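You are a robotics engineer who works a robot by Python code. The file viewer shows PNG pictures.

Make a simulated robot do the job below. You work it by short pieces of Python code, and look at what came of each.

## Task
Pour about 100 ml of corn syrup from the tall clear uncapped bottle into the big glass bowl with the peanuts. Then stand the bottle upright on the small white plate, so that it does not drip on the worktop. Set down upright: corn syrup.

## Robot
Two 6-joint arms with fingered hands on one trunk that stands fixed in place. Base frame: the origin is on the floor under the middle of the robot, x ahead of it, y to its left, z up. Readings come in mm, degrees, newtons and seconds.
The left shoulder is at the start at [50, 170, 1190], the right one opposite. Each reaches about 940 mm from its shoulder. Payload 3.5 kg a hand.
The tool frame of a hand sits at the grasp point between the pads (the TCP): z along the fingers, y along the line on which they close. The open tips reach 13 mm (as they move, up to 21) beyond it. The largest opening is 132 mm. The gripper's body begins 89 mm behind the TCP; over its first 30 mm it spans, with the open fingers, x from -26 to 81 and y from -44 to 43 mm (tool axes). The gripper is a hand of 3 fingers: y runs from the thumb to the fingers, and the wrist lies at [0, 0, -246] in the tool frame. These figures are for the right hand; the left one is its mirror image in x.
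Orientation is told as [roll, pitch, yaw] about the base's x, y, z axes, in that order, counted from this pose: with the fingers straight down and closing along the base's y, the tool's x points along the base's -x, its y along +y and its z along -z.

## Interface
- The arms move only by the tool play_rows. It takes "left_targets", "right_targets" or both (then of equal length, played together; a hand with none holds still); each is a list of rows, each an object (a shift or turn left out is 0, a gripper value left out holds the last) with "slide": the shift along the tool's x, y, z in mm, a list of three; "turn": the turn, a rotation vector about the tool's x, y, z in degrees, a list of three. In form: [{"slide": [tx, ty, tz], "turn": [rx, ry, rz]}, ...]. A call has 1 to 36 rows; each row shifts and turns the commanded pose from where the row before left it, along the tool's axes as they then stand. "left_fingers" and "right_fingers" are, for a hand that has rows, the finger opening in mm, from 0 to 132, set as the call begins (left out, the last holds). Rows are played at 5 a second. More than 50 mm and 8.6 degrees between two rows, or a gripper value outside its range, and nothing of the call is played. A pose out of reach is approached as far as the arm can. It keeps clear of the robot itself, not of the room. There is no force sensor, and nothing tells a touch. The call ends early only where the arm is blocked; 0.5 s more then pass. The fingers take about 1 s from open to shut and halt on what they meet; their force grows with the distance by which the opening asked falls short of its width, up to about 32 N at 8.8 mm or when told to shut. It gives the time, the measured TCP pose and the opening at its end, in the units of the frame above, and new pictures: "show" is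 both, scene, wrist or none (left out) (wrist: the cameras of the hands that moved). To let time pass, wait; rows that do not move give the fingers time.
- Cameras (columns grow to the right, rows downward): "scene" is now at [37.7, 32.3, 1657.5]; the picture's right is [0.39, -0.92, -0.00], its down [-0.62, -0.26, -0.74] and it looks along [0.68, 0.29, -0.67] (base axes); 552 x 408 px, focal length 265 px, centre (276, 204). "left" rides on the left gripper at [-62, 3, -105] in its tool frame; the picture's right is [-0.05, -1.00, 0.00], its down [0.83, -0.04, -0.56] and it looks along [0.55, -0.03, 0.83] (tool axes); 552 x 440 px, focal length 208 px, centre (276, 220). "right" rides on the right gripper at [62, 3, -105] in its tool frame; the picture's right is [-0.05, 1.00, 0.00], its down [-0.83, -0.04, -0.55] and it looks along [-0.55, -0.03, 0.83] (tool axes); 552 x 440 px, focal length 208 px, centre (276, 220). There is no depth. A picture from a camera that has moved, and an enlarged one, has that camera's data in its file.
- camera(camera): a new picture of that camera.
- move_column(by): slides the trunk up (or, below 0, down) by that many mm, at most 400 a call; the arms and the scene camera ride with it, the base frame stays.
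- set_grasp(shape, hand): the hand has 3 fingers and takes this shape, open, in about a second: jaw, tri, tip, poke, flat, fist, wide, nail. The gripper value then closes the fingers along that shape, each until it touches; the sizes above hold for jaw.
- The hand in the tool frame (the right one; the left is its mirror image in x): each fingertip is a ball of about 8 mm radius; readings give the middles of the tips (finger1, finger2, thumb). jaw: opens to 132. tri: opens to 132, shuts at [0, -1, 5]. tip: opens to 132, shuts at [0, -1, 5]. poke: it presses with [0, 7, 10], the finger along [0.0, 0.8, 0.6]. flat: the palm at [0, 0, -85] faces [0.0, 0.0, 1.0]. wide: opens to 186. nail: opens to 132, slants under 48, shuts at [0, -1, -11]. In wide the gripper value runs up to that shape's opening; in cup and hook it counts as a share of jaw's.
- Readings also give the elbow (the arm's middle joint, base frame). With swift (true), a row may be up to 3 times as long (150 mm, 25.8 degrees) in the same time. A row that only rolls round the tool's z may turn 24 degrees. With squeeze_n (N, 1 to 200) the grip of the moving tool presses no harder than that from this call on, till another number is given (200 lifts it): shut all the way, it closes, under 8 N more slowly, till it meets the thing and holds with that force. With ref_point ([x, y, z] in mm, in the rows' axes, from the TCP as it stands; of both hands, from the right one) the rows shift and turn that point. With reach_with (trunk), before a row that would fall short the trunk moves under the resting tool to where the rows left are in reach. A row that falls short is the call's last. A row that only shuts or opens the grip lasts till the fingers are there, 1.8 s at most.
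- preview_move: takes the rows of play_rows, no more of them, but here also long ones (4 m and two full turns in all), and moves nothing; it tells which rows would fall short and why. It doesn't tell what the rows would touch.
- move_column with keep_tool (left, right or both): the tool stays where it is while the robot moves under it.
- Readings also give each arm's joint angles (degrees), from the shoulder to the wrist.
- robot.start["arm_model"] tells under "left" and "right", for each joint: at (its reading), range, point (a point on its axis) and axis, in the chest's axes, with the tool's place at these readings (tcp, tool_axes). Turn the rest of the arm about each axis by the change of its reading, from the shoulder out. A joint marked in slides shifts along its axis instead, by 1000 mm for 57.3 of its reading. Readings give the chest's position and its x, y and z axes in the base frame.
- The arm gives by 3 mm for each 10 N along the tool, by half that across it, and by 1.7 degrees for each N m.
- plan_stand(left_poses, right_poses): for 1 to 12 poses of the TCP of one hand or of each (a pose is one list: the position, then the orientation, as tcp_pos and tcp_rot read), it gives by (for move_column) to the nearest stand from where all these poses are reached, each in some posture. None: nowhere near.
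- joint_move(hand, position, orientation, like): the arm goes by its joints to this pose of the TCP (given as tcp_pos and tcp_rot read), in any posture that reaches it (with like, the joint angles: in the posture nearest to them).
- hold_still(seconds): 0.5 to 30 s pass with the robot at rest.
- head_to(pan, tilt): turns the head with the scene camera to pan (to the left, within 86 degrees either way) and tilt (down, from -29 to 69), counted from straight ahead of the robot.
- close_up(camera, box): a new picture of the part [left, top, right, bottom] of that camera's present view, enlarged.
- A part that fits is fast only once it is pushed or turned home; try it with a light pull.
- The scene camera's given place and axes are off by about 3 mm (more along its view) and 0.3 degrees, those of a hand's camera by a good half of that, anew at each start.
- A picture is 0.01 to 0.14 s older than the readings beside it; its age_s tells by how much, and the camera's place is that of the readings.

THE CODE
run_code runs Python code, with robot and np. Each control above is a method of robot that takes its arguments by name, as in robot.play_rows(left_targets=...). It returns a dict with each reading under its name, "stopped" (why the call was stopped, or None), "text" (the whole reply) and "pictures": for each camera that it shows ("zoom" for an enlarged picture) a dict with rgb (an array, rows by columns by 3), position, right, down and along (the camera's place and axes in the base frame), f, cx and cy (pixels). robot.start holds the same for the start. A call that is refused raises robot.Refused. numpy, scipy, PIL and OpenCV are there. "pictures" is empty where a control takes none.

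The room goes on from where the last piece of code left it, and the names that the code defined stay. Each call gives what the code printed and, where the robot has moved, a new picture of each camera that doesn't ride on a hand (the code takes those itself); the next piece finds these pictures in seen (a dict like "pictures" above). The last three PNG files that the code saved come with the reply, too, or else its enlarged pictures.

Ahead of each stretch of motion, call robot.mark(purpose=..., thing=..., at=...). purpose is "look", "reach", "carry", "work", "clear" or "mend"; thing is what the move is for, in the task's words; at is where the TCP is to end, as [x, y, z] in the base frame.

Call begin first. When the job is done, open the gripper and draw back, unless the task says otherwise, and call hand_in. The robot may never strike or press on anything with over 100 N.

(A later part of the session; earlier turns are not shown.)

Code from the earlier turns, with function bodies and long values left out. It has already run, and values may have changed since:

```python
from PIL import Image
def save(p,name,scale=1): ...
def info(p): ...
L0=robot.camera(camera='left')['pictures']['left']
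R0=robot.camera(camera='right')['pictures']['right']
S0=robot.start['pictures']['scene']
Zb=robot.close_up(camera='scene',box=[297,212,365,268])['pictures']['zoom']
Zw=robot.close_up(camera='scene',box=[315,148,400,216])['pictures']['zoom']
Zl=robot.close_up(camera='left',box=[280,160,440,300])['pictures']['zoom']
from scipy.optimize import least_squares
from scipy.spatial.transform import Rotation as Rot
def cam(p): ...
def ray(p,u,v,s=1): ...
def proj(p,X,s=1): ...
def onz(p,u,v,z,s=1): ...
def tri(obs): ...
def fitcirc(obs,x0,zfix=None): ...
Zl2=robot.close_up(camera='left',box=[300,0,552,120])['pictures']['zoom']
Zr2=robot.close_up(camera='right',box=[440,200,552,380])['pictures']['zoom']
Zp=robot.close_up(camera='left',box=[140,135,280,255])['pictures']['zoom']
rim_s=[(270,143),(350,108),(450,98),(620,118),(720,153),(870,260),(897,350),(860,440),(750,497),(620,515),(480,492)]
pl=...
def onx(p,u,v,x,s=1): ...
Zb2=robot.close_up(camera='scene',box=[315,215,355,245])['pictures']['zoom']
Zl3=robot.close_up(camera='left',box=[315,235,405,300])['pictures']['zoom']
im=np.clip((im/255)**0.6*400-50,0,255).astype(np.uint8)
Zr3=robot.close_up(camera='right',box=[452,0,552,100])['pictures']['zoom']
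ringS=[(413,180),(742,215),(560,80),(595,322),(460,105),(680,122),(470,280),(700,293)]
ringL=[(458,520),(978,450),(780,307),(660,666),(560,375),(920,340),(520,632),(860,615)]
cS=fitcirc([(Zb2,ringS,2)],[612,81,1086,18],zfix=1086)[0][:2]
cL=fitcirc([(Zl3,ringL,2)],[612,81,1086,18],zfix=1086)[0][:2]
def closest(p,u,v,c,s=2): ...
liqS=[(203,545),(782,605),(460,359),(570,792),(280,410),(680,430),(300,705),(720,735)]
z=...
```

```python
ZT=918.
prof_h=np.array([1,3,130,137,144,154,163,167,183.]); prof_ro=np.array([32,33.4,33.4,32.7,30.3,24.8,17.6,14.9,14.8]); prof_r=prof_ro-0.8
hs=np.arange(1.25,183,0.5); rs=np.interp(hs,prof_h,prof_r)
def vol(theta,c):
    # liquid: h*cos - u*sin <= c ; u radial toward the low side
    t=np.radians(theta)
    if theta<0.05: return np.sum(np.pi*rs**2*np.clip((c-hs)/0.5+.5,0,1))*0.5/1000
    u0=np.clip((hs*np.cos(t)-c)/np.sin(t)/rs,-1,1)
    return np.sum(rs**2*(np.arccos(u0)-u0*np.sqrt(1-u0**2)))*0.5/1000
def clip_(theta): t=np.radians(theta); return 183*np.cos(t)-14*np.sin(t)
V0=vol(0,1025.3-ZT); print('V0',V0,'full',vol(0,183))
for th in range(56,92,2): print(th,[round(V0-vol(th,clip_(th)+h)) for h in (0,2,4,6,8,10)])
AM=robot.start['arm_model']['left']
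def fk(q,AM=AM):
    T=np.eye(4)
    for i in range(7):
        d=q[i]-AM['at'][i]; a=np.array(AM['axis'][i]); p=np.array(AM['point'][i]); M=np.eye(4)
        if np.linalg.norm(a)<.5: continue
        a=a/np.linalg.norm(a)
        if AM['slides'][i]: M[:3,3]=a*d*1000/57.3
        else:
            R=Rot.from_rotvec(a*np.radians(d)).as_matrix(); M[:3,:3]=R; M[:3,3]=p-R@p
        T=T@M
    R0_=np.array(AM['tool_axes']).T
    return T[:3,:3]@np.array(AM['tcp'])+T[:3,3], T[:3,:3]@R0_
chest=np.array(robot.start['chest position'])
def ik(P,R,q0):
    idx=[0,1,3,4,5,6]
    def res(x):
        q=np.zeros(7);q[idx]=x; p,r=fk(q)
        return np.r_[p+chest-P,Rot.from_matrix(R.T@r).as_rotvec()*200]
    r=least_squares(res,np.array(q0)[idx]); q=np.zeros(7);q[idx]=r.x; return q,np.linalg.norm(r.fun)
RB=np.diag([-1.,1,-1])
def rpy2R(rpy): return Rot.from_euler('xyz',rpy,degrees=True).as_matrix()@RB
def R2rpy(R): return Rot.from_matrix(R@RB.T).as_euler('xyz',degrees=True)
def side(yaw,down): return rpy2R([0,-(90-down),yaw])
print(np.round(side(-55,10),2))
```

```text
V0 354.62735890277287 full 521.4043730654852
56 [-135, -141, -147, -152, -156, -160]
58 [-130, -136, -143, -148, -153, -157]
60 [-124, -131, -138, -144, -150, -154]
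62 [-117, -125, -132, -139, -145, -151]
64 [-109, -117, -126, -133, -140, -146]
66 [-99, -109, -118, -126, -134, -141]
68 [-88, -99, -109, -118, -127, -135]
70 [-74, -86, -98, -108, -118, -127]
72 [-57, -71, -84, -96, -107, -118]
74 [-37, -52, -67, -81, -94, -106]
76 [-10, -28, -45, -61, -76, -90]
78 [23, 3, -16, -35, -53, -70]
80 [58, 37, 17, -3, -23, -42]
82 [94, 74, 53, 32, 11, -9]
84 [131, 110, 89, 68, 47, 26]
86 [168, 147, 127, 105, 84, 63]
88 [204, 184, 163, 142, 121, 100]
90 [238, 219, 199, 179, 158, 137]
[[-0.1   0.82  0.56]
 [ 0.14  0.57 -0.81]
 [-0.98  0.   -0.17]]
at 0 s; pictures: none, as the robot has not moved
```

```python
from scipy.spatial.transform import Slerp
B=np.array([612.5,82.]); BOWL=np.array([868.,70.]); ZR=1112.; PL=np.array([590.,270.])
def handpts(op=132):
    w=op/2+8; pts=[]
    for x,sg in ((0,-1),(12,1),(-12,1)):
        ch=np.array([[x,sg*38,-92],[x,sg*(62 if op>100 else 54),-57],[x,sg*(w+2 if op>100 else 52),-27],[x,sg*w,4]])
        for a,b,r in zip(ch[:-1],ch[1:],(15,13,10)):
            for t in np.linspace(0,1,5): pts.append([*(a+(b-a)*t),r])
    pts+= [[0,0,-132,49],[-62,3,-112,24]]+[[0,0,z,42] for z in (-160,-190,-220)]+[[0,0,-246,58]]
    return np.array(pts)
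def d_bottle(X,c=B):
    r=np.hypot(X[:,0]-c[0],X[:,1]-c[1]); h=X[:,2]-ZT
    hh=np.linspace(0,183,62); rr=np.interp(hh,prof_h,prof_ro)
    return np.min(np.hypot(np.maximum(r[:,None]-rr,0),h[:,None]-hh),1)
def d_bowl(X):
    dx=X[:,0]-BOWL[0];dy=X[:,1]-BOWL[1]; r=np.hypot(dx,dy)
    zz=np.linspace(975,ZR,30); rr=np.interp(zz,[975,1000,ZR],[75,90,107])
    d=np.min(np.hypot(r[:,None]-rr,X[:,2][:,None]-zz),1)
    sp=np.array([[762,155,ZR],[775,145,ZR-10],[790,150,ZR],[770,125,ZR],[985,-18,ZR-5],[965,-3,ZR]])
    return np.minimum(d,np.min(np.linalg.norm(X[:,None]-sp,axis=2),1)-6)
def d_plate(X): return np.hypot(np.maximum(np.hypot(X[:,0]-PL[0],X[:,1]-PL[1])-79,0),np.maximum(X[:,2]-940,0))
def d_board(X): return np.linalg.norm(np.maximum(np.maximum(np.array([725,-130,0])-X,X-np.array([1150,290,978])),0),axis=1)
def d_top(X): return np.hypot(np.maximum(485-X[:,0],0),np.maximum(X[:,2]-ZT,0))
def clear(P,R,op=132):
    H=handpts(op); X=H[:,:3]@R.T+P
    return {n:int(np.min(f(X)-H[:,3])) for n,f in dict(bot=d_bottle,bowl=d_bowl,plate=d_plate,board=d_board,top=d_top).items()}
def rows_from(P0,R0_,poses):
    rows=[];P,R=np.array(P0,float),R0_
    for Pn,Rn in poses:
        rows.append({'slide':(R.T@(Pn-P)).round(3).tolist(),'turn':np.degrees(Rot.from_matrix(R.T@Rn).as_rotvec()).round(4).tolist()}); P,R=Pn,Rn
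    return rows
def bez(C,t):
    C=[np.array(c,float) for c in C]
    while len(C)>1: C=[a+(b-a)*t for a,b in zip(C[:-1],C[1:])]
    return C[0]
def ease(t,k=0.6): return (1-k)*t+k*(3*t*t-2*t**3)
def slerp(Ra,Rb,t): return Ra@Rot.from_rotvec(Rot.from_matrix(Ra.T@Rb).as_rotvec()*t).as_matrix()
def report(poses,q,op=132,P0=None,R0_=None):
    for i,(P,R) in enumerate(poses):
        q,e=ik(P,R,q); print(i,P.round(0),q[[0,1,3,4,5,6]].round(0 if 0 else 1),round(e,1),clear(P,R,op))
    return q
def maxstep(rows): return max(np.linalg.norm(r['slide']) for r in rows),max(np.linalg.norm(r['turn']) for r in rows)
Ps=np.array(robot.start['left_tcp_pos']); Rs=rpy2R(robot.start['left_tcp_rot'])
Rg=side(-55,10); Pg=np.array([*B,998.])+Rg[:,2]*3
Ppre=Pg-Rg[:,2]*75
N=16; poses=[]
for i in range(1,N+1):
    t=ease(i/N); poses.append((bez([Ps,[660,235,1105],Ppre-Rg[:,2]*70+[0,0,20],Ppre],t),slerp(Rs,Rg,t)))
q=report(poses,np.array(robot.start['left_joint angles']))
print(ik(Pg,Rg,q),clear(Pg,Rg))
rows=rows_from(Ps,Rs,poses); print(maxstep(rows))
print(robot.preview_move(left_targets=rows)['text'])
```

```text
0 [ 681.  177. 1105.] [   1.1  104.5   12.7    1.3 -102.2   87.9] 0.0 {'bot': 44, 'bowl': 75, 'plate': 148, 'board': 115, 'top': 170}
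1 [ 676.  184. 1104.] [  2.5 104.7  11.7   3.3 -99.4  84.8] 0.0 {'bot': 40, 'bowl': 83, 'plate': 145, 'board': 113, 'top': 167}
2 [ 669.  191. 1102.] [  4.3 104.8  10.4   6.2 -95.9  80.9] 0.0 {'bot': 36, 'bowl': 91, 'plate': 140, 'board': 111, 'top': 162}
3 [ 660.  197. 1099.] [  6.5 104.6   8.8   9.9 -92.   76.1] 0.0 {'bot': 30, 'bowl': 101, 'plate': 133, 'board': 108, 'top': 155}
4 [ 648.  202. 1094.] [  8.9 104.    7.1  14.5 -87.7  70.5] 0.0 {'bot': 26, 'bowl': 116, 'plate': 125, 'board': 106, 'top': 147}
5 [ 634.  204. 1087.] [ 11.6 102.9   5.3  20.2 -83.4  63.8] 0.0 {'bot': 25, 'bowl': 135, 'plate': 116, 'board': 104, 'top': 138}
6 [ 619.  204. 1079.] [ 14.4 101.    3.5  26.9 -79.2  56. ] 0.0 {'bot': 25, 'bowl': 142, 'plate': 106, 'board': 103, 'top': 128}
7 [ 604.  201. 1070.] [ 17.2  98.3   1.9  34.5 -75.6  47.1] 0.0 {'bot': 29, 'bowl': 147, 'plate': 96, 'board': 103, 'top': 118}
8 [ 590.  195. 1060.] [ 19.8  94.8   0.6  42.7 -72.8  37.2] 0.0 {'bot': 37, 'bowl': 151, 'plate': 85, 'board': 104, 'top': 107}
9 [ 579.  188. 1050.] [ 22.   90.7  -0.3  51.2 -71.   26.7] 0.0 {'bot': 45, 'bowl': 153, 'plate': 76, 'board': 105, 'top': 98}
10 [ 570.  180. 1041.] [ 23.6  86.3  -0.8  59.3 -70.5  16.4] 0.0 {'bot': 53, 'bowl': 154, 'plate': 68, 'board': 105, 'top': 90}
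11 [ 566.  170. 1032.] [ 24.5  82.1  -0.8  66.6 -71.    6.8] 0.0 {'bot': 59, 'bowl': 153, 'plate': 61, 'board': 103, 'top': 83}
12 [ 564.  161. 1024.] [ 24.8  78.4  -0.5  72.7 -72.2  -1.5] 0.0 {'bot': 61, 'bowl': 151, 'plate': 56, 'board': 99, 'top': 78}
13 [ 566.  153. 1018.] [ 24.6  75.5   0.   77.6 -73.7  -8.1] 0.0 {'bot': 61, 'bowl': 148, 'plate': 52, 'board': 94, 'top': 74}
14 [ 569.  145. 1014.] [ 24.2  73.3   0.6  81.3 -75.2 -13.1] 0.0 {'bot': 59, 'bowl': 144, 'plate': 50, 'board': 88, 'top': 71}
15 [ 572.  140. 1011.] [ 23.8  71.9   1.1  83.8 -76.3 -16.4] 0.0 {'bot': 55, 'bowl': 140, 'plate': 45, 'board': 83, 'top': 66}
(array([ 14.2594202 ,  71.11157086,   0.        ,   2.46703619,
        86.7981038 , -67.28596705, -16.39132892]), np.float64(2.406490347673715e-13)) {'bot': 30, 'bowl': 93, 'plate': 33, 'board': 39, 'top': 53}
(np.float64(17.810472453026055), np.float64(7.64561612232788))
left hand would fall short: row 10, 11, 12, 13 (row 10: joint 3 at its end (1 is at the shoulder); short by 9.0 mm and 4.0 degrees; another posture of the arm reaches the last pose; with reach_with the robot looks for a place from which the rows are in reach)
left fingertips at the last pose, as now bent (base frame): [[636.0, 176.0, 1022.0], [634.0, 179.0, 999.0], [512.0, 93.0, 1011.0]]
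at 0 s; pictures: scene
```

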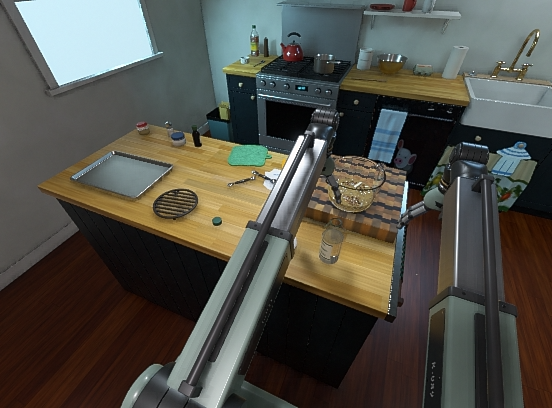

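```python
Rg=side(-65,10); Pg=np.array([*B,998.])+Rg[:,2]*3
Ppre=Pg-Rg[:,2]*75
N=16; poses=[]
for i in range(1,N+1):
    t=ease(i/N,0.5); poses.append((bez([Ps,[670,230,1105],Ppre-Rg[:,2]*55+[10,0,20],Ppre],t),slerp(Rs,Rg,t)))
q=report(poses,np.array(robot.start['left_joint angles']))
print(ik(Pg,Rg,q),clear(Pg,Rg))
rows=rows_from(Ps,Rs,poses); print(maxstep(rows))
print(robot.preview_move(left_targets=rows)['text'])
```

```text
0 [ 681.  177. 1105.] [   1.3  104.5   12.6    1.8 -102.    87.2] 0.0 {'bot': 44, 'bowl': 75, 'plate': 148, 'board': 114, 'top': 170}
1 [ 678.  184. 1104.] [  2.9 104.6  11.7   4.3 -99.1  83.5] 0.0 {'bot': 41, 'bowl': 82, 'plate': 143, 'board': 111, 'top': 165}
2 [ 673.  190. 1101.] [  4.9 104.6  10.5   7.7 -95.7  79. ] 0.0 {'bot': 37, 'bowl': 89, 'plate': 138, 'board': 108, 'top': 160}
3 [ 666.  196. 1098.] [  7.1 104.2   9.2  12.  -92.   73.7] 0.0 {'bot': 32, 'bowl': 98, 'plate': 131, 'board': 103, 'top': 153}
4 [ 657.  200. 1093.] [  9.6 103.4   7.8  17.1 -88.3  67.4] 0.0 {'bot': 28, 'bowl': 111, 'plate': 122, 'board': 98, 'top': 144}
5 [ 647.  202. 1086.] [ 12.3 102.1   6.4  23.2 -84.7  60.2] 0.0 {'bot': 26, 'bowl': 123, 'plate': 113, 'board': 93, 'top': 135}
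6 [ 635.  202. 1078.] [ 15.1 100.1   5.   30.  -81.6  52.1] 0.0 {'bot': 24, 'bowl': 126, 'plate': 102, 'board': 89, 'top': 124}
7 [ 623.  199. 1069.] [ 17.7  97.4   3.9  37.4 -79.1  43.1] 0.0 {'bot': 25, 'bowl': 128, 'plate': 92, 'board': 85, 'top': 114}
8 [ 612.  195. 1059.] [ 20.2  94.2   3.   45.1 -77.6  33.5] 0.0 {'bot': 29, 'bowl': 130, 'plate': 82, 'board': 82, 'top': 104}
9 [ 601.  189. 1050.] [ 22.2  90.6   2.4  52.7 -77.2  23.8] 0.0 {'bot': 36, 'bowl': 131, 'plate': 73, 'board': 80, 'top': 95}
10 [ 593.  182. 1040.] [ 23.7  86.8   2.1  59.6 -77.8  14.5] 0.0 {'bot': 43, 'bowl': 131, 'plate': 66, 'board': 79, 'top': 88}
11 [ 587.  174. 1032.] [ 24.6  83.2   2.2  65.8 -79.2   6. ] 0.0 {'bot': 49, 'bowl': 131, 'plate': 59, 'board': 77, 'top': 81}
12 [ 583.  166. 1025.] [ 25.1  80.    2.5  70.9 -81.1  -1.4] 0.0 {'bot': 54, 'bowl': 131, 'plate': 55, 'board': 75, 'top': 76}
13 [ 582.  158. 1019.] [ 25.1  77.4   3.   75.  -83.2  -7.5] 0.0 {'bot': 56, 'bowl': 130, 'plate': 53, 'board': 73, 'top': 73}
14 [ 582.  152. 1014.] [ 24.9  75.3   3.6  78.2 -85.1 -12.3] 0.0 {'bot': 57, 'bowl': 128, 'plate': 52, 'board': 70, 'top': 71}
15 [ 583.  146. 1011.] [ 24.5  73.8   4.1  80.5 -86.8 -15.8] 0.0 {'bot': 55, 'bowl': 127, 'plate': 44, 'board': 67, 'top': 66}
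(array([ 15.61740073,  72.60208379,   0.        ,   4.6634227 ,
        83.08879562, -78.16789878, -15.83887407]), np.float64(4.743029632436661e-13)) {'bot': 30, 'bowl': 85, 'plate': 31, 'board': 33, 'top': 53}
(np.float64(15.50722041501958), np.float64(7.753903453745087))
every row is in reach
left fingertips at the last pose, as now bent (base frame): [[652.0, 170.0, 1022.0], [650.0, 174.0, 999.0], [515.0, 110.0, 1011.0]]
at 0 s; pictures: scene
```

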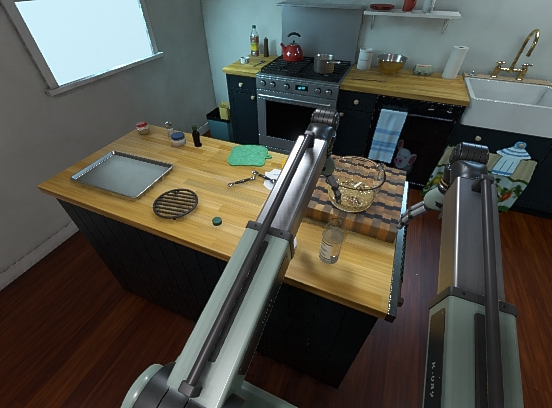

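```python
def tiltR(yaw,th):
    a=np.array([np.cos(np.radians(yaw)),np.sin(np.radians(yaw)),0]); return Rot.from_rotvec(a*np.radians(th)).as_matrix()
ok=True; qq=q
for yaw,th,P in [(-55,0,[620,110,1100]),(-35,20,[740,180,1160]),(-20,50,[870,200,1160]),(-20,80,[890,195,1175]),(-20,100,[890,195,1200])]:
    qq,e=ik(np.array(P,float),tiltR(yaw,th)@side(yaw,10),qq); print(qq.round(1),e); ok&=(e<1 and 0<qq[3]<16 and abs(qq[6])<165 and abs(qq[4])<160 and abs(qq[5])<112)
if ok:
    robot.mark(purpose='reach',thing='corn syrup bottle',at=Pg.round().tolist())
    r=robot.play_rows(left_targets=rows,show='wrist'); print(r['text'])
    Pc,Rc=poses[-1]
    L1=r['pictures']['left']; save(L1,'l1.png',2)
```

```text
[ 17.8  84.    0.    2.   81.4 -72.1  -3.1] 3.6070822038464804e-11
[ 15.8  91.1   0.    4.7  76.3 -48.3 -10.2] 4.021274308764614e-13
[  8.   89.7   0.    9.5  72.7 -21.2 -34.3] 7.80363512534515e-14
[  6.5  89.3   0.   10.4  86.4 -16.7 -76.9] 6.596756862427294e-13
[   6.5   90.2    0.    10.4   95.2  -16.7 -104.8] 6.918443190184018e-13
time_s: 3.8
left_tcp_pos: [580.8, 145.6, 1011.8]
left_tcp_rot: [0.4, -79.9, -65.4]
left_opening: 132.0
left_shape: jaw
left_fingertips: [[-12.0, 74.0, 4.7], [12.2, 74.0, 4.6], [-0.1, -74.5, 3.9]]
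left_joint angles: [24.5, 74.0, 0.0, 4.1, 80.4, -86.9, -15.7]
left_elbow: [392.6, 326.0, 1082.3]
right_tcp_pos: [682.9, -169.9, 1079.5]
right_tcp_rot: [-0.1, 0.0, 0.0]
right_opening: 131.7
right_shape: jaw
right_fingertips: [[12.4, 74.0, 5.3], [-12.1, 74.8, 5.3], [0.1, -74.9, 3.9]]
right_joint angles: [0.0, 102.2, 0.0, 13.0, 0.0, -102.2, -90.0]
right_elbow: [586.0, -167.9, 1307.9]
left joints allow a turn about the tool's z of: [150.0, -180.0]
trunk travel left (down, up): [-675.0, 35.0]
chest position: [0.5, 0.5, 1189.4]
chest axes: [[1.0, 0.0, -0.0002], [0.0, 1.0, -0.0002], [0.0002, 0.0002, 1.0]]
head pan, tilt: [22.7, 42.1]
at 4 s; pictures: scene, l1.png
```

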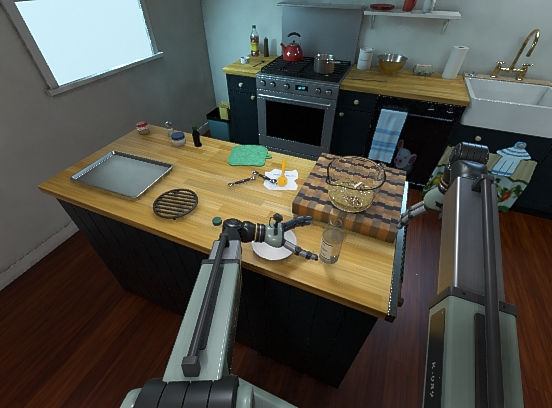

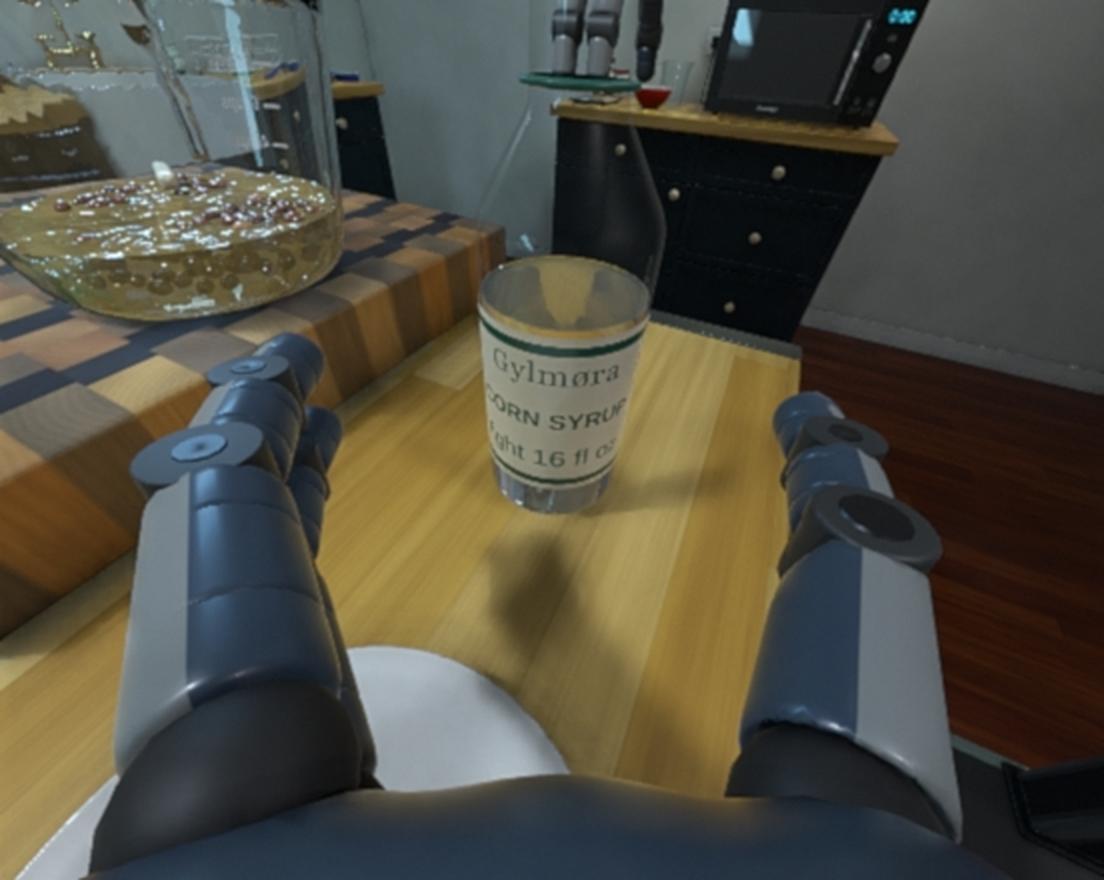

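```python
Z1=robot.close_up(camera='left',box=[205,0,365,170])['pictures']['zoom']; save(Z1,'a1.png',2)
Z2=robot.close_up(camera='left',box=[215,160,345,265])['pictures']['zoom']; save(Z2,'a2.png',2)
Z3=robot.close_up(camera='scene',box=[315,148,400,216])['pictures']['zoom']; save(Z3,'a3.png',2)
print(info(Z1),info(Z2),info(Z3))
```

```text
{'position': [546.8, 233.1, 1090.7], 'right': [-0.9026, -0.4276, 0.0495], 'down': [-0.3289, 0.611, -0.72], 'along': [0.2777, -0.6662, -0.6922], 'f': 537.1, 'cx': 252.7, 'cy': 569.4, 'age_s': 0.101, 'rgb': (440, 552, 3)} {'position': [546.8, 233.1, 1090.7], 'right': [-0.9026, -0.4276, 0.0495], 'down': [-0.3289, 0.611, -0.72], 'along': [0.2777, -0.6662, -0.6922], 'f': 869.6, 'cx': 259.2, 'cy': 251.4, 'age_s': 0.101, 'rgb': (440, 552, 3)} {'position': [37.3, 32.6, 1657.5], 'right': [0.3867, -0.9222, 0.0001], 'down': [-0.6184, -0.2594, -0.7418], 'along': [0.6841, 0.2868, -0.6707], 'f': 1591.9, 'cx': -213.0, 'cy': 336.0, 'age_s': 0.106, 'rgb': (408, 552, 3)}
at 4 s; pictures: a1.png, a2.png, a3.png
```

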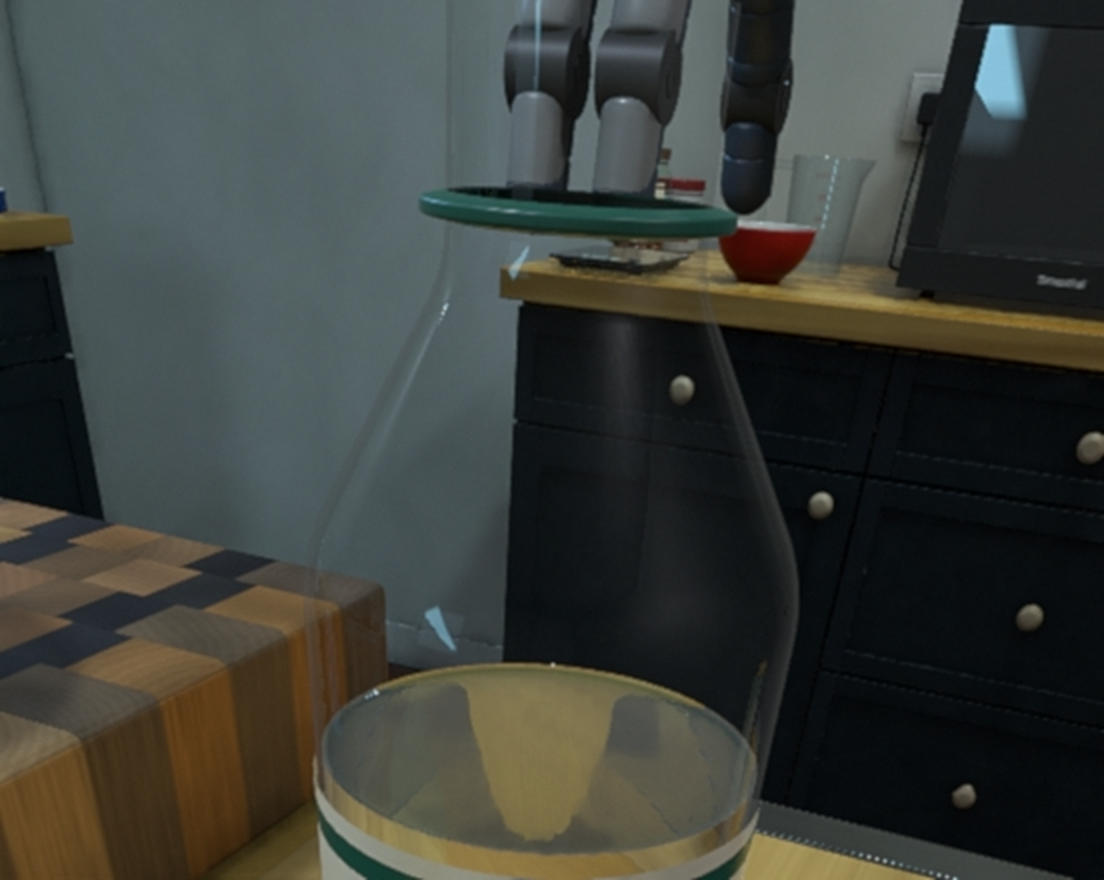

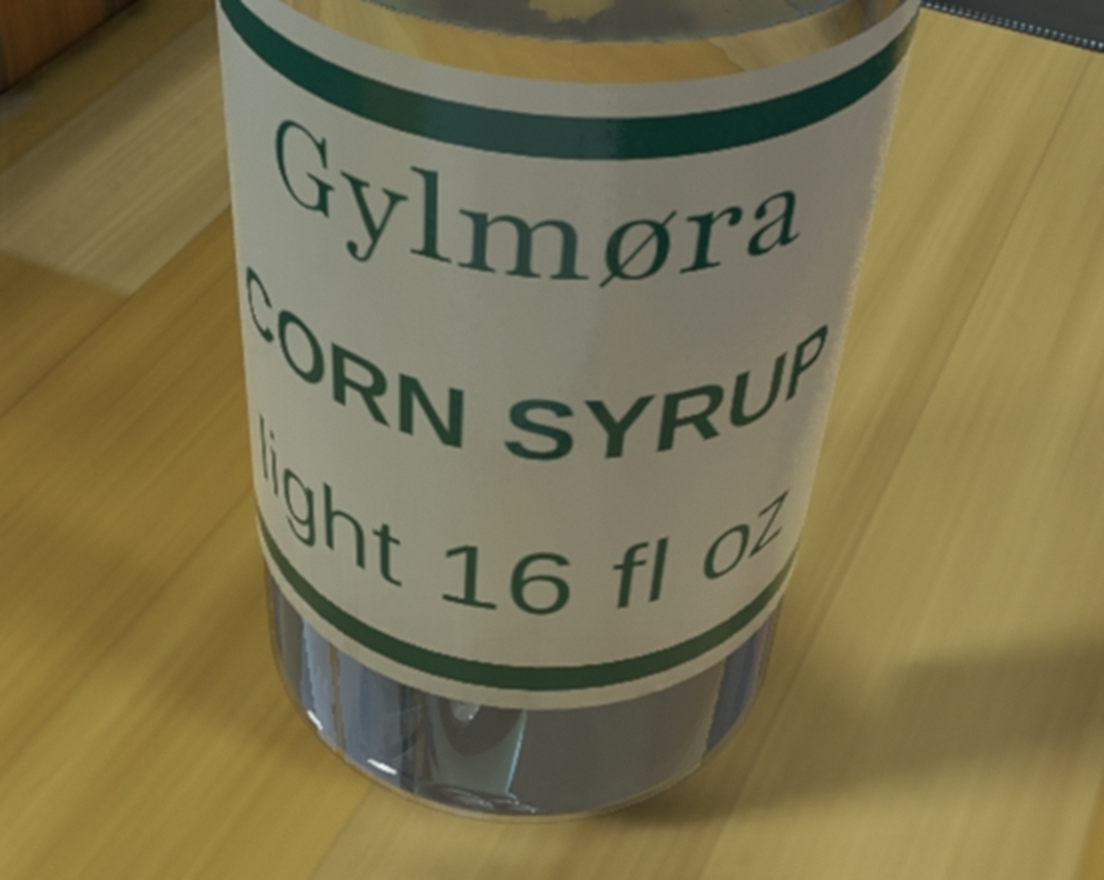

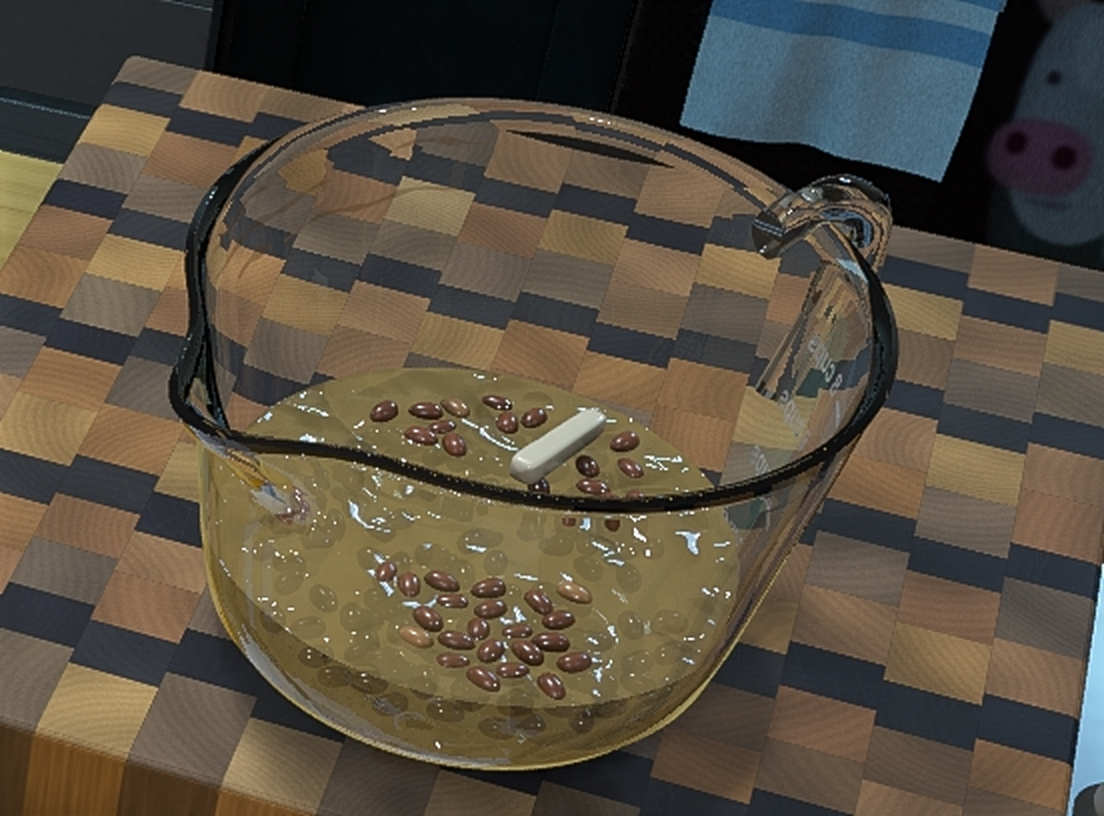

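```python
liq1=[(323,745),(755,770),(550,663),(560,853),(400,678),(700,703),(400,821),(690,835)]
liqL=[(318,455),(692,400),(540,283),(465,575),(390,333),(650,320),(360,543),(620,523)]
print('liq 1 only',[fitcirc([(Z1,liq1,2)],[612,81,z,32],zfix=z) for z in (1025,)])
print('liq 1+L',fitcirc([(Z1,liq1,2),(Zl,liqL,2)],[612,81,1025,32]))
print('liq 1+S',fitcirc([(Z1,liq1,2),(Zb2,liqS,2)],[612,81,1025,32]))
print('liq all',fitcirc([(Z1,liq1,2),(Zb2,liqS,2),(Zl,liqL,2)],[612,81,1025,32]))
print('ring',tri([(Z1,579,211,2),(Zl3,718,486,2)]),tri([(Z1,579,211,2),(Zb2,577,200,2)]))
c=np.array([612.5,82])
for q_ in [(447,10),(446,150),(443,260),(430,305),(380,405),(330,500),(312,560),(306,640),(314,760),(420,203),(738,222),(708,280),(725,340),(770,475),(795,565),(798,620),(775,740)]: print(q_,closest(Z1,*q_,c))
for q_ in [(216,10),(250,450),(270,620),(918,10),(820,460),(775,640)]: print(q_,closest(Z2,*q_,c))
def oncyl(p,u,v,c,r,s=2,far=False):
    o,w=ray(p,u,v,s); a=w[:2]@w[:2]; b=(o[:2]-c)@w[:2]; cc=(o[:2]-c)@(o[:2]-c)-r*r
    t=(-b+(1 if far else -1)*np.sqrt(b*b-a*cc))/a; return o+t*w
for nm,(u,v),rr in [('liq',(600,42),32.6),('labtop',(600,83),33.5),('g1',(600,118),33.5),('g2',(600,159),33.5),('labbot',(540,708),33.5),('base',(530,822),32.5)]: print(nm,oncyl(Z2,u,v,c,rr).round(1))
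rim3=[(187,250),(215,185),(270,143),(350,108),(450,98),(620,118),(720,153),(870,260),(897,350),(860,440),(750,497),(620,515),(480,492)]
for z in (1100,1110,1120): print(fitcirc([(Z3,rim3,2)],[850,60,z,100],zfix=z))
bl3=[(245,425),(310,385),(420,367),(560,385),(680,455),(738,570),(590,705),(450,700),(320,660),(235,590)]
print(fitcirc([(Z3,bl3,2),(L1,[(0,220),(60,190),(150,175),(250,172),(320,185),(335,205),(300,235),(200,255),(80,260),(10,245)],2)],[860,70,1005,85]))
print('butter',tri([(Z3,555,445,2),(L1,163,172,2)]))
print('spout',tri([(Z3,185,420,2),(Zl2,178,195,2)]))
```

```text
liq 1 only [(array([ 603.6,   93.6, 1025. ,   31. ]), array([-0.1, -0.4,  0.4,  0.2, -0.3, -0. , -0. ,  0.1]))]
liq 1+L (array([ 608. ,   80.9, 1019.3,   33.4]), array([ 1. , -0.8,  0.4,  0.7,  0.3, -0.5,  0.9,  0.2, -0.8,  0.6, -0.9,
        0. , -1. , -0.6, -0.2,  0.5]))
liq 1+S (array([ 613.6,   81.5, 1019.3,   33.8]), array([-4.4,  4.4, -1.2,  2.8, -5.2,  2.6, -0.7,  4.6, -1.8,  1.4,  4.4,
       -4.9,  1.5,  4.9, -6.2, -2.2]))
liq all (array([ 611.1,   82.3, 1020.7,   33.3]), array([-2.1,  2.5, -3. ,  3.7, -4.8,  0. ,  1.3,  4.2, -2.4,  3.1,  5.9,
       -5. ,  2. ,  6.9, -7.3, -1.3, -1.2,  0.6, -3.1,  2. , -3. , -1.9,
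        0.9,  2.2]))
ring (array([ 608.96207143,   80.62735331, 1082.42124185]), [np.float64(0.1298584708668728), np.float64(0.12985847086695373)]) (array([ 611.82625676,   79.51599585, 1084.32750319]), [np.float64(3.015999445678286), np.float64(3.015999445678313)])
(447, 10) [  11.8 1097.7]
(446, 150) [  11.8 1086.8]
(443, 260) [  12.  1077.1]
(430, 305) [  13.5 1072.8]
(380, 405) [  19.9 1062.5]
(330, 500) [  26.8 1051.9]
(312, 560) [  29.7 1044.8]
(306, 640) [  31.3 1034.4]
(314, 760) [  31.5 1016.7]
(420, 203) [  14.7 1082.1]
(738, 222) [  22.1 1082.4]
(708, 280) [  19.6 1077.1]
(725, 340) [  22.7 1071.6]
(770, 475) [  31.  1058.4]
(795, 565) [  36.5 1048.7]
(798, 620) [  38.5 1042.2]
(775, 740) [  39.  1025.6]
(216, 10) [  31.7 1004.2]
(250, 450) [ 31.7 944.8]
(270, 620) [ 30.8 913.2]
(918, 10) [  38.8 1010.4]
(820, 460) [ 39.3 951.6]
(775, 640) [ 38.9 918.9]
liq [ 594.   108.8 1017.5]
labtop [ 593.4  109.5 1014.2]
g1 [ 593.2  109.4 1010.7]
g2 [ 592.9  109.2 1006.6]
labbot [593.6 109.7 930.7]
base [593.9 108.7 906.5]
(array([ 877.1,   69.9, 1142.9,  105.6]), array([-1. , -0.8, -1.1,  1.9,  1. ,  0.4, -0.4,  0. , -2.1, -0.1,  0.8,
        2.2, -0.8]))
(array([ 862. ,   69.2, 1110. ,  103.7]), array([-1. , -0.8, -1. ,  1.9,  1. ,  0.4, -0.4,  0. , -2.1, -0.1,  0.8,
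        2.2, -0.8]))
(array([ 846.9,   68.5, 1120. ,  101.8]), array([-1. , -0.8, -1. ,  1.9,  1. ,  0.4, -0.4,  0. , -2. , -0.1,  0.8,
        2.1, -0.8]))
(array([ 875.6,   69.7, 1005.1,   87.8]), array([-0.9,  1. ,  1.6,  3.2, -1.7, -6.9, -5.2, -5.4, -1.9, -1.3, -5.7,
        2.1,  3.7,  2.6, -0.2,  1.6, 11. ,  6.3,  1.1, -4.9]))
butter (array([ 913.92808974,   53.1611212 , 1016.50551124]), [np.float64(1.7959532403268248), np.float64(1.795953240326935)])
spout (array([ 757.82802005,  149.94529193, 1110.53791187]), [np.float64(1.2047459258068438), np.float64(1.204745925806748)])
at 4 s; pictures: none, as the robot has not moved
```

```python
def corr(p,e):
    o,r,d,a,f,cx,cy=cam(p); M=np.array([r,d,a]).T
    M2=M@Rot.from_rotvec(np.radians(e[3:6])).as_matrix()
    q=dict(p); q.update(position=o+M@e[:3],right=M2[:,0],down=M2[:,1],along=M2[:,2]); return q
def circres(p,pts,c,z,r,s=2):
    an=np.linspace(0,2*np.pi,721); U=proj(p,np.c_[c[0]+r*np.cos(an),c[1]+r*np.sin(an),np.full(721,z)],s)
    out=[]
    sc=np.linalg.norm(np.array([*c,z])-p['position'])/(p['f']*s)
    cen=U.mean(0)
    for q in pts:
        i=np.argmin(np.linalg.norm(U[:-1]-q,axis=1)); t=U[i+1]-U[i-1 if i else -2]; n=np.array([t[1],-t[0]])/np.linalg.norm(t)
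        out.append((np.array(q)-U[i])@n*sc)
    return out
def silres(p,pts,c,r,s=2):
    out=[]
    for u,v in pts:
        o,w=ray(p,u,v,s); t=-((o[:2]-c)@w[:2])/(w[:2]@w[:2]); X=o+t*w; out.append(np.hypot(*(X[:2]-c))-r)
    return out
baseS=[(400,700),(460,745),(540,761),(610,745),(650,715)]; baseL=[(270,110),(330,70),(400,57),(450,68)]; base2=[(330,745),(420,800),(530,822),(650,803),(730,745)]; baseR=[(490,620),(510,480),(580,350),(700,205),(510,715)]
def res(x):
    c=x[:2]; zl,rl,zr,rr,zb,rb,ro=x[2:9]; eS=x[9:15]; eL=x[15:21]; eR=x[21:27]; e1=x[27:33]
    S=lambda p:corr(p,eS); L=lambda p:corr(p,eL); L2=lambda p:corr(p,eL+e1)
    o=circres(S(Zb2),liqS,c,zl,rl)+circres(L(Zl),liqL,c,zl,rl)+circres(L2(Z1),liq1,c,zl,rl)
    o+=circres(S(Zb2),ringS,c,zr,rr)+circres(L(Zl3),ringL,c,zr,rr)+circres(L2(Z1),[(420,203),(738,222)],c,zr,rr-.3)
    o+=list(proj(L2(Z1),[*c,zr],2)[0]-[579,211])[1:2] and [(proj(L2(Z1),[*c,zr],2)[0][1]-211)*0.11]
    o+=circres(S(Zb),baseS,c,zb,rb)+circres(L(Zl),baseL,c,zb,rb)+circres(L2(Z2),base2,c,zb,rb)+circres(corr(Zr3,eR),baseR,c,zb,rb)
    o+=silres(L2(Z2),[(216,10),(250,450),(918,10),(820,460)],c,ro)+silres(S(Zb2),[(160,750),(800,610),(760,770)],c,ro)
    return np.r_[np.array(o)/0.3,eS/[3,3,5,.3,.3,.3],eL/[1.7,1.7,2.5,.17,.17,.17],eR/[1.7,1.7,2.5,.17,.17,.17],e1/[.5,.5,.5,.1,.1,.1]]
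x0=np.r_[609,81,1020,33,1083,18,910,33,34,np.zeros(24)]
sol=least_squares(res,x0,diff_step=None,x_scale=1.0); x=sol.x
print(x[:9].round(2),'\nS',x[9:15].round(2),'L',x[15:21].round(2),'R',x[21:27].round(2),'e1',x[27:].round(2)); print(np.abs(sol.fun).max(),np.sqrt(np.mean(sol.fun**2)))
print(np.sqrt(np.diag(np.linalg.inv(sol.jac.T@sol.jac)))[:9].round(2))
eS,eL,eR,e1=x[9:15],x[15:21],x[21:27],x[27:33]; c=x[:2]
Z1c=corr(Z1,eL+e1); Z2c=corr(Z2,eL+e1)
for q_ in [(447,10),(446,150),(443,260),(430,305),(380,405),(330,500),(312,560),(306,640),(314,760),(708,280),(725,340),(770,475),(795,565),(798,620),(775,740)]: print(q_,closest(Z1c,*q_,c))
print('top',closest(corr(Zl3,eL),583,742,c),closest(corr(Zb2,eS),460,82,c),closest(corr(Zb2,eS),733,145,c))
for nm,(u,v),rr in [('liq',(600,42),x[3]),('labtop',(600,83),x[8]),('g1',(600,118),x[8]),('g2',(600,159),x[8]),('labbot',(540,708),x[8]),('base',(530,822),x[7])]: print(nm,oncyl(Z2c,u,v,c,rr).round(1))
print('spout',tri([(corr(Z3,eS),185,420,2),(corr(Zl2,eL),178,195,2)]))
print(fitcirc([(corr(Z3,eS),rim3,2),(corr(Zl2,eL),[(1000,224),(1100,222)],2),(corr(Zr2,eR),[(838,672),(1100,590)],2)],[850,60,1110,100]))
print('plate',fitcirc([(corr(Zp,eL),pl,2),(corr(Zb,eS),[(40,365),(53,430),(42,505),(22,548)],2),(corr(L1,eL+e1),[(380,646),(450,659),(520,705),(568,772),(22,875),(100,793)],2)],[600,240,930,70]))
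```

```text
[ 608.78   82.86 1019.42   32.61 1080.99   18.13  915.54   33.74   34.09] 
S [-0.99  2.13  0.92 -0.29 -0.21  0.15] L [-0.57 -0.85  3.58  0.1  -0.06  0.15] R [ 0.41  0.95 -2.23  0.    0.02  0.03] e1 [ 0.04 -0.06  0.13 -0.01 -0.03  0.04]
3.0399494889213305 0.9100677996543167
[0.72 1.01 0.82 0.14 0.85 0.1  1.08 0.27 0.18]
(447, 10) [  14.8 1095.7]
(446, 150) [  14.8 1085.2]
(443, 260) [  15.1 1076. ]
(430, 305) [  16.6 1071.8]
(380, 405) [  22.7 1061.9]
(330, 500) [  29.4 1051.8]
(312, 560) [  32.2 1044.9]
(306, 640) [  33.8 1035. ]
(314, 760) [  34. 1018.]
(708, 280) [  15.5 1075.7]
(725, 340) [  18.4 1070.4]
(770, 475) [  26.4 1057.5]
(795, 565) [  31.7 1048.1]
(798, 620) [  33.6 1041.7]
(775, 740) [  34.1 1025.6]
top [  15.  1096.8] [  14.5 1095.3] [  15.1 1094.7]
liq [ 593.8  111.8 1019.2]
labtop [ 593.   113.1 1016.3]
g1 [ 592.7  112.9 1013.1]
g2 [ 592.5  112.8 1009.2]
labbot [593.4 113.3 937.3]
base [593.6 113.  915.3]
spout (array([ 756.49562069,  151.13743177, 1102.46684214]), [np.float64(0.7197835025415422), np.float64(0.7197835025415977)])
(array([ 855.3,   71.6, 1105.5,  101.5]), array([ 1.2,  0.6, -0.4,  1.7,  0.1, -1.1, -1.7,  0.3, -0.5,  2.4,  3.8,
        5.2,  2.2, -3.8, -4.6, -2.2, -3. ]))
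plate (array([585.8, 274. , 929.5,  79.3]), array([-0.9,  0.3,  0.1,  0.5,  0.5,  0.7, -0.1,  0.3, -0.5,  0.4,  0.5,
        0.3,  0.2, -0.2, -0.5, -0.7,  0.6,  0.2, -0.1, -0.8, -0.4, -0.5]))
at 4 s; pictures: none, as the robot has not moved
```

```python
B=np.array([608.8,82.6]); ZT=915.3; BOWL=np.array([857.,71]); ZR=1106.; PL=np.array([585.8,274.])
def meas(r): return np.array(r['left_tcp_pos']),rpy2R(r['left_tcp_rot'])
Pm,Rm=meas(r); off=Pm-Pc; print(off,np.degrees(Rot.from_matrix(Rm@Rc.T).as_rotvec()))
Pg=np.array([*B,995.])+Rg[:,2]*4
Pt=Pg-off*0.7
poses=[(Pc+(Pt-Pc)*t,Rg) for t in (0.2,0.45,0.7,0.9,1.0)]
for P,R in poses: print(clear(P,R,110))
rows=rows_from(Pc,Rc,poses)
r=robot.play_rows(left_targets=rows,left_fingers=104,show='wrist'); Pc,Rc=poses[-1]
print(r['left_tcp_pos'],r['left_tcp_rot'],r['left_opening'],r['stopped'],Pg)
L2=r['pictures']['left']; save(L2,'l2.png',2)
Pm,Rm=meas(r); lat=Rm.T@(np.array([*B,995.])-Pm); print(lat)
if abs(lat[1])<2.5 and r['stopped'] is None:
    r=robot.play_rows(left_targets=[{}],left_fingers=0,squeeze_n=28,show='wrist'); print(r['text'])
    L3=r['pictures']['left']; save(L3,'l3.png',2)
```

```text
[-1.73376267 -0.66280334  1.29733121] [ 0.12005616 -0.02142053 -0.00613746]
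{'bot': 36, 'bowl': 120, 'plate': 41, 'board': 70, 'top': 65}
{'bot': 26, 'bowl': 108, 'plate': 36, 'board': 62, 'top': 61}
{'bot': 19, 'bowl': 97, 'plate': 32, 'board': 54, 'top': 57}
{'bot': 17, 'bowl': 89, 'plate': 29, 'board': 48, 'top': 53}
{'bot': 17, 'bowl': 86, 'plate': 27, 'board': 45, 'top': 52}
[608.8, 78.4, 992.7] [-0.2, -79.9, -65.2] 102.5 None [610.46479096  79.02984426 994.30540729]
[-1.59574266  1.74717764 -4.16304884]
time_s: 8.3
left_tcp_pos: [611.2, 78.2, 992.4]
left_tcp_rot: [-0.3, -79.9, -65.1]
left_opening: 57.3
left_shape: jaw
left_fingertips: [[-12.1, 36.8, 5.3], [12.1, 38.4, 4.2], [0.5, -37.0, 3.9]]
left_joint angles: [15.6, 72.3, 0.0, 4.6, 83.0, -78.2, -16.1]
left_elbow: [415.3, 271.7, 1067.5]
right_tcp_pos: [682.9, -170.2, 1079.4]
right_tcp_rot: [-0.1, 0.0, 0.0]
right_opening: 131.7
right_shape: jaw
right_fingertips: [[12.4, 74.0, 5.3], [-12.1, 74.8, 5.3], [0.1, -74.9, 3.9]]
right_joint angles: [0.0, 102.2, 0.0, 13.0, 0.0, -102.2, -90.0]
right_elbow: [586.0, -167.9, 1307.9]
left joints allow a turn about the tool's z of: [150.0, -180.0]
trunk travel left (down, up): [-675.0, 35.0]
chest position: [0.6, 0.2, 1189.4]
chest axes: [[1.0, 0.0, -0.0002], [0.0, 1.0, 0.0], [0.0002, 0.0, 1.0]]
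head pan, tilt: [22.7, 42.1]
at 8 s; pictures: scene, l2.png, l3.png
```

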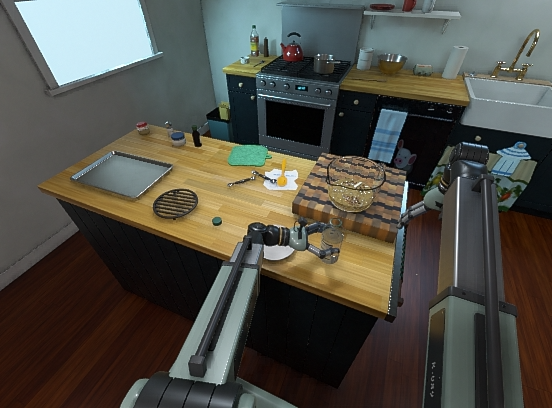

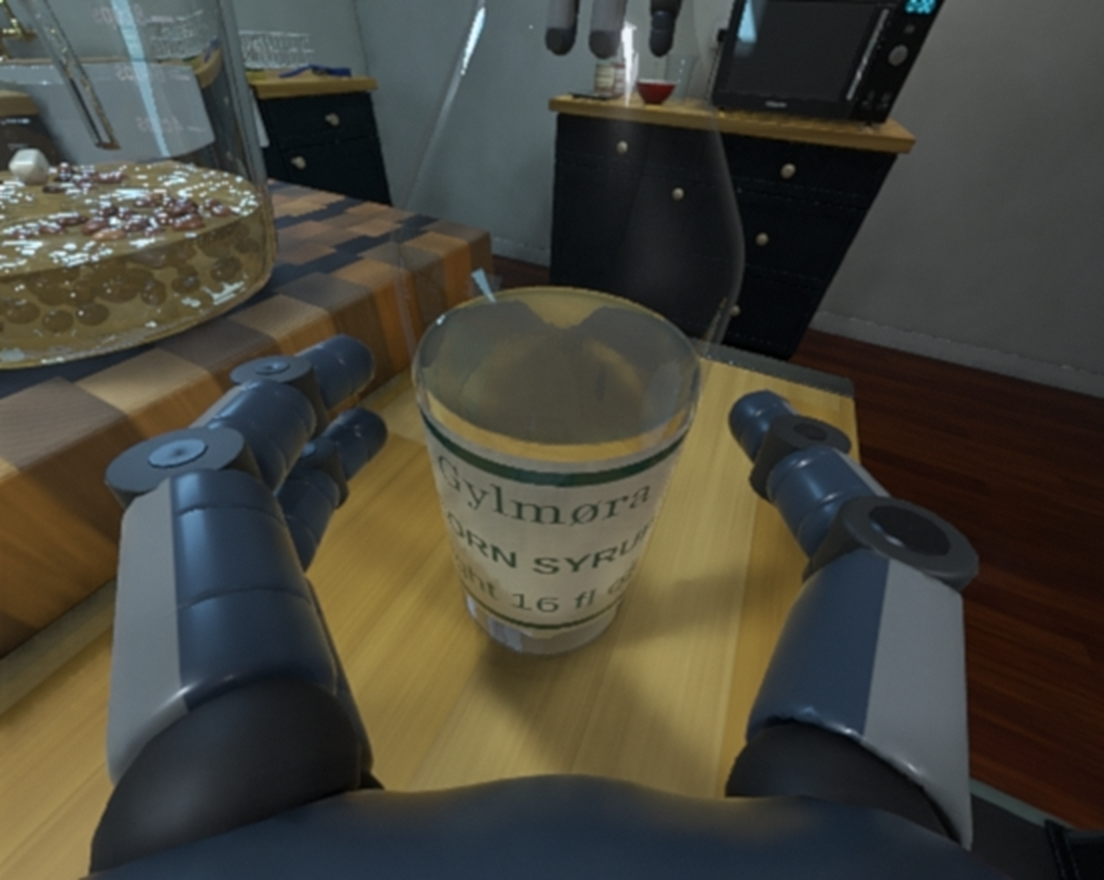

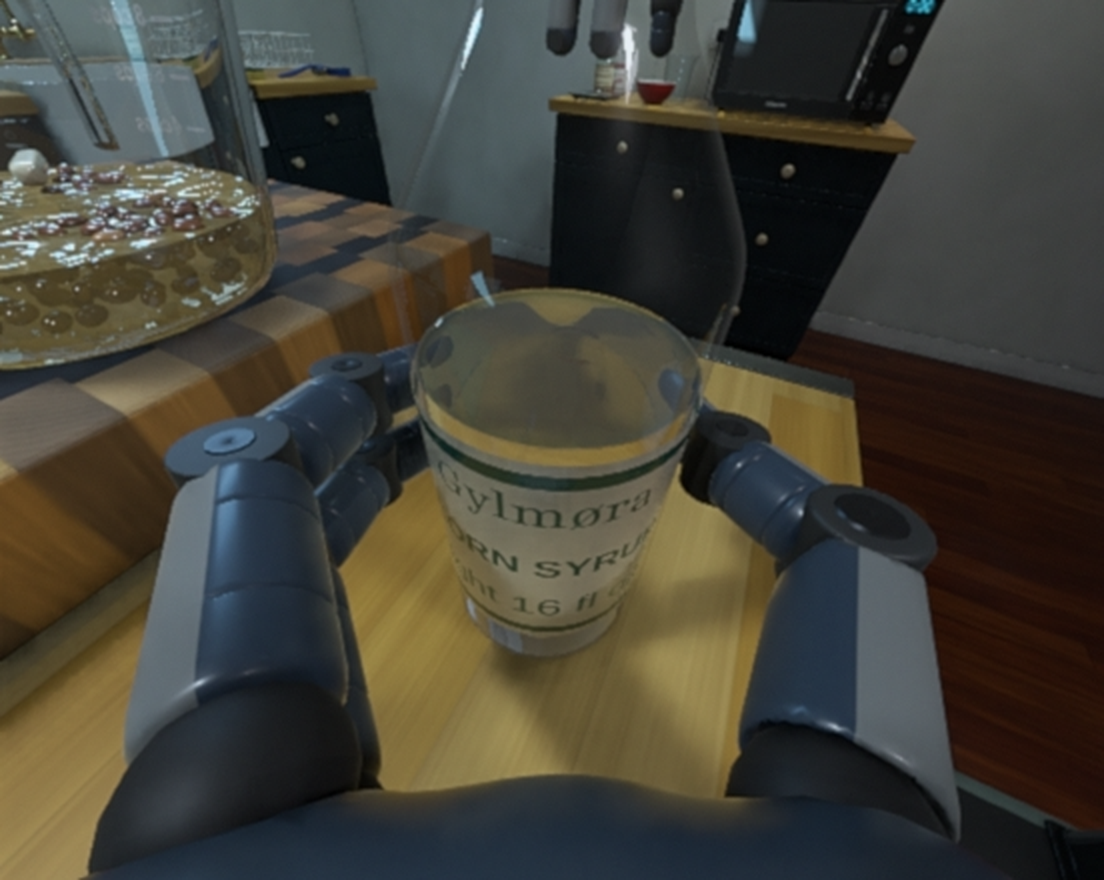

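```python
Z4=robot.close_up(camera='left',box=[190,125,375,265])['pictures']['zoom']; save(Z4,'a4.png',2)
Z5=robot.close_up(camera='left',box=[200,220,350,340])['pictures']['zoom']; save(Z5,'a5.png',2)
Z6=robot.close_up(camera='scene',box=[297,212,365,268])['pictures']['zoom']; save(Z6,'a6.png',2)
rG=r
```

```text
at 8 s; pictures: a4.png, a5.png, a6.png
```

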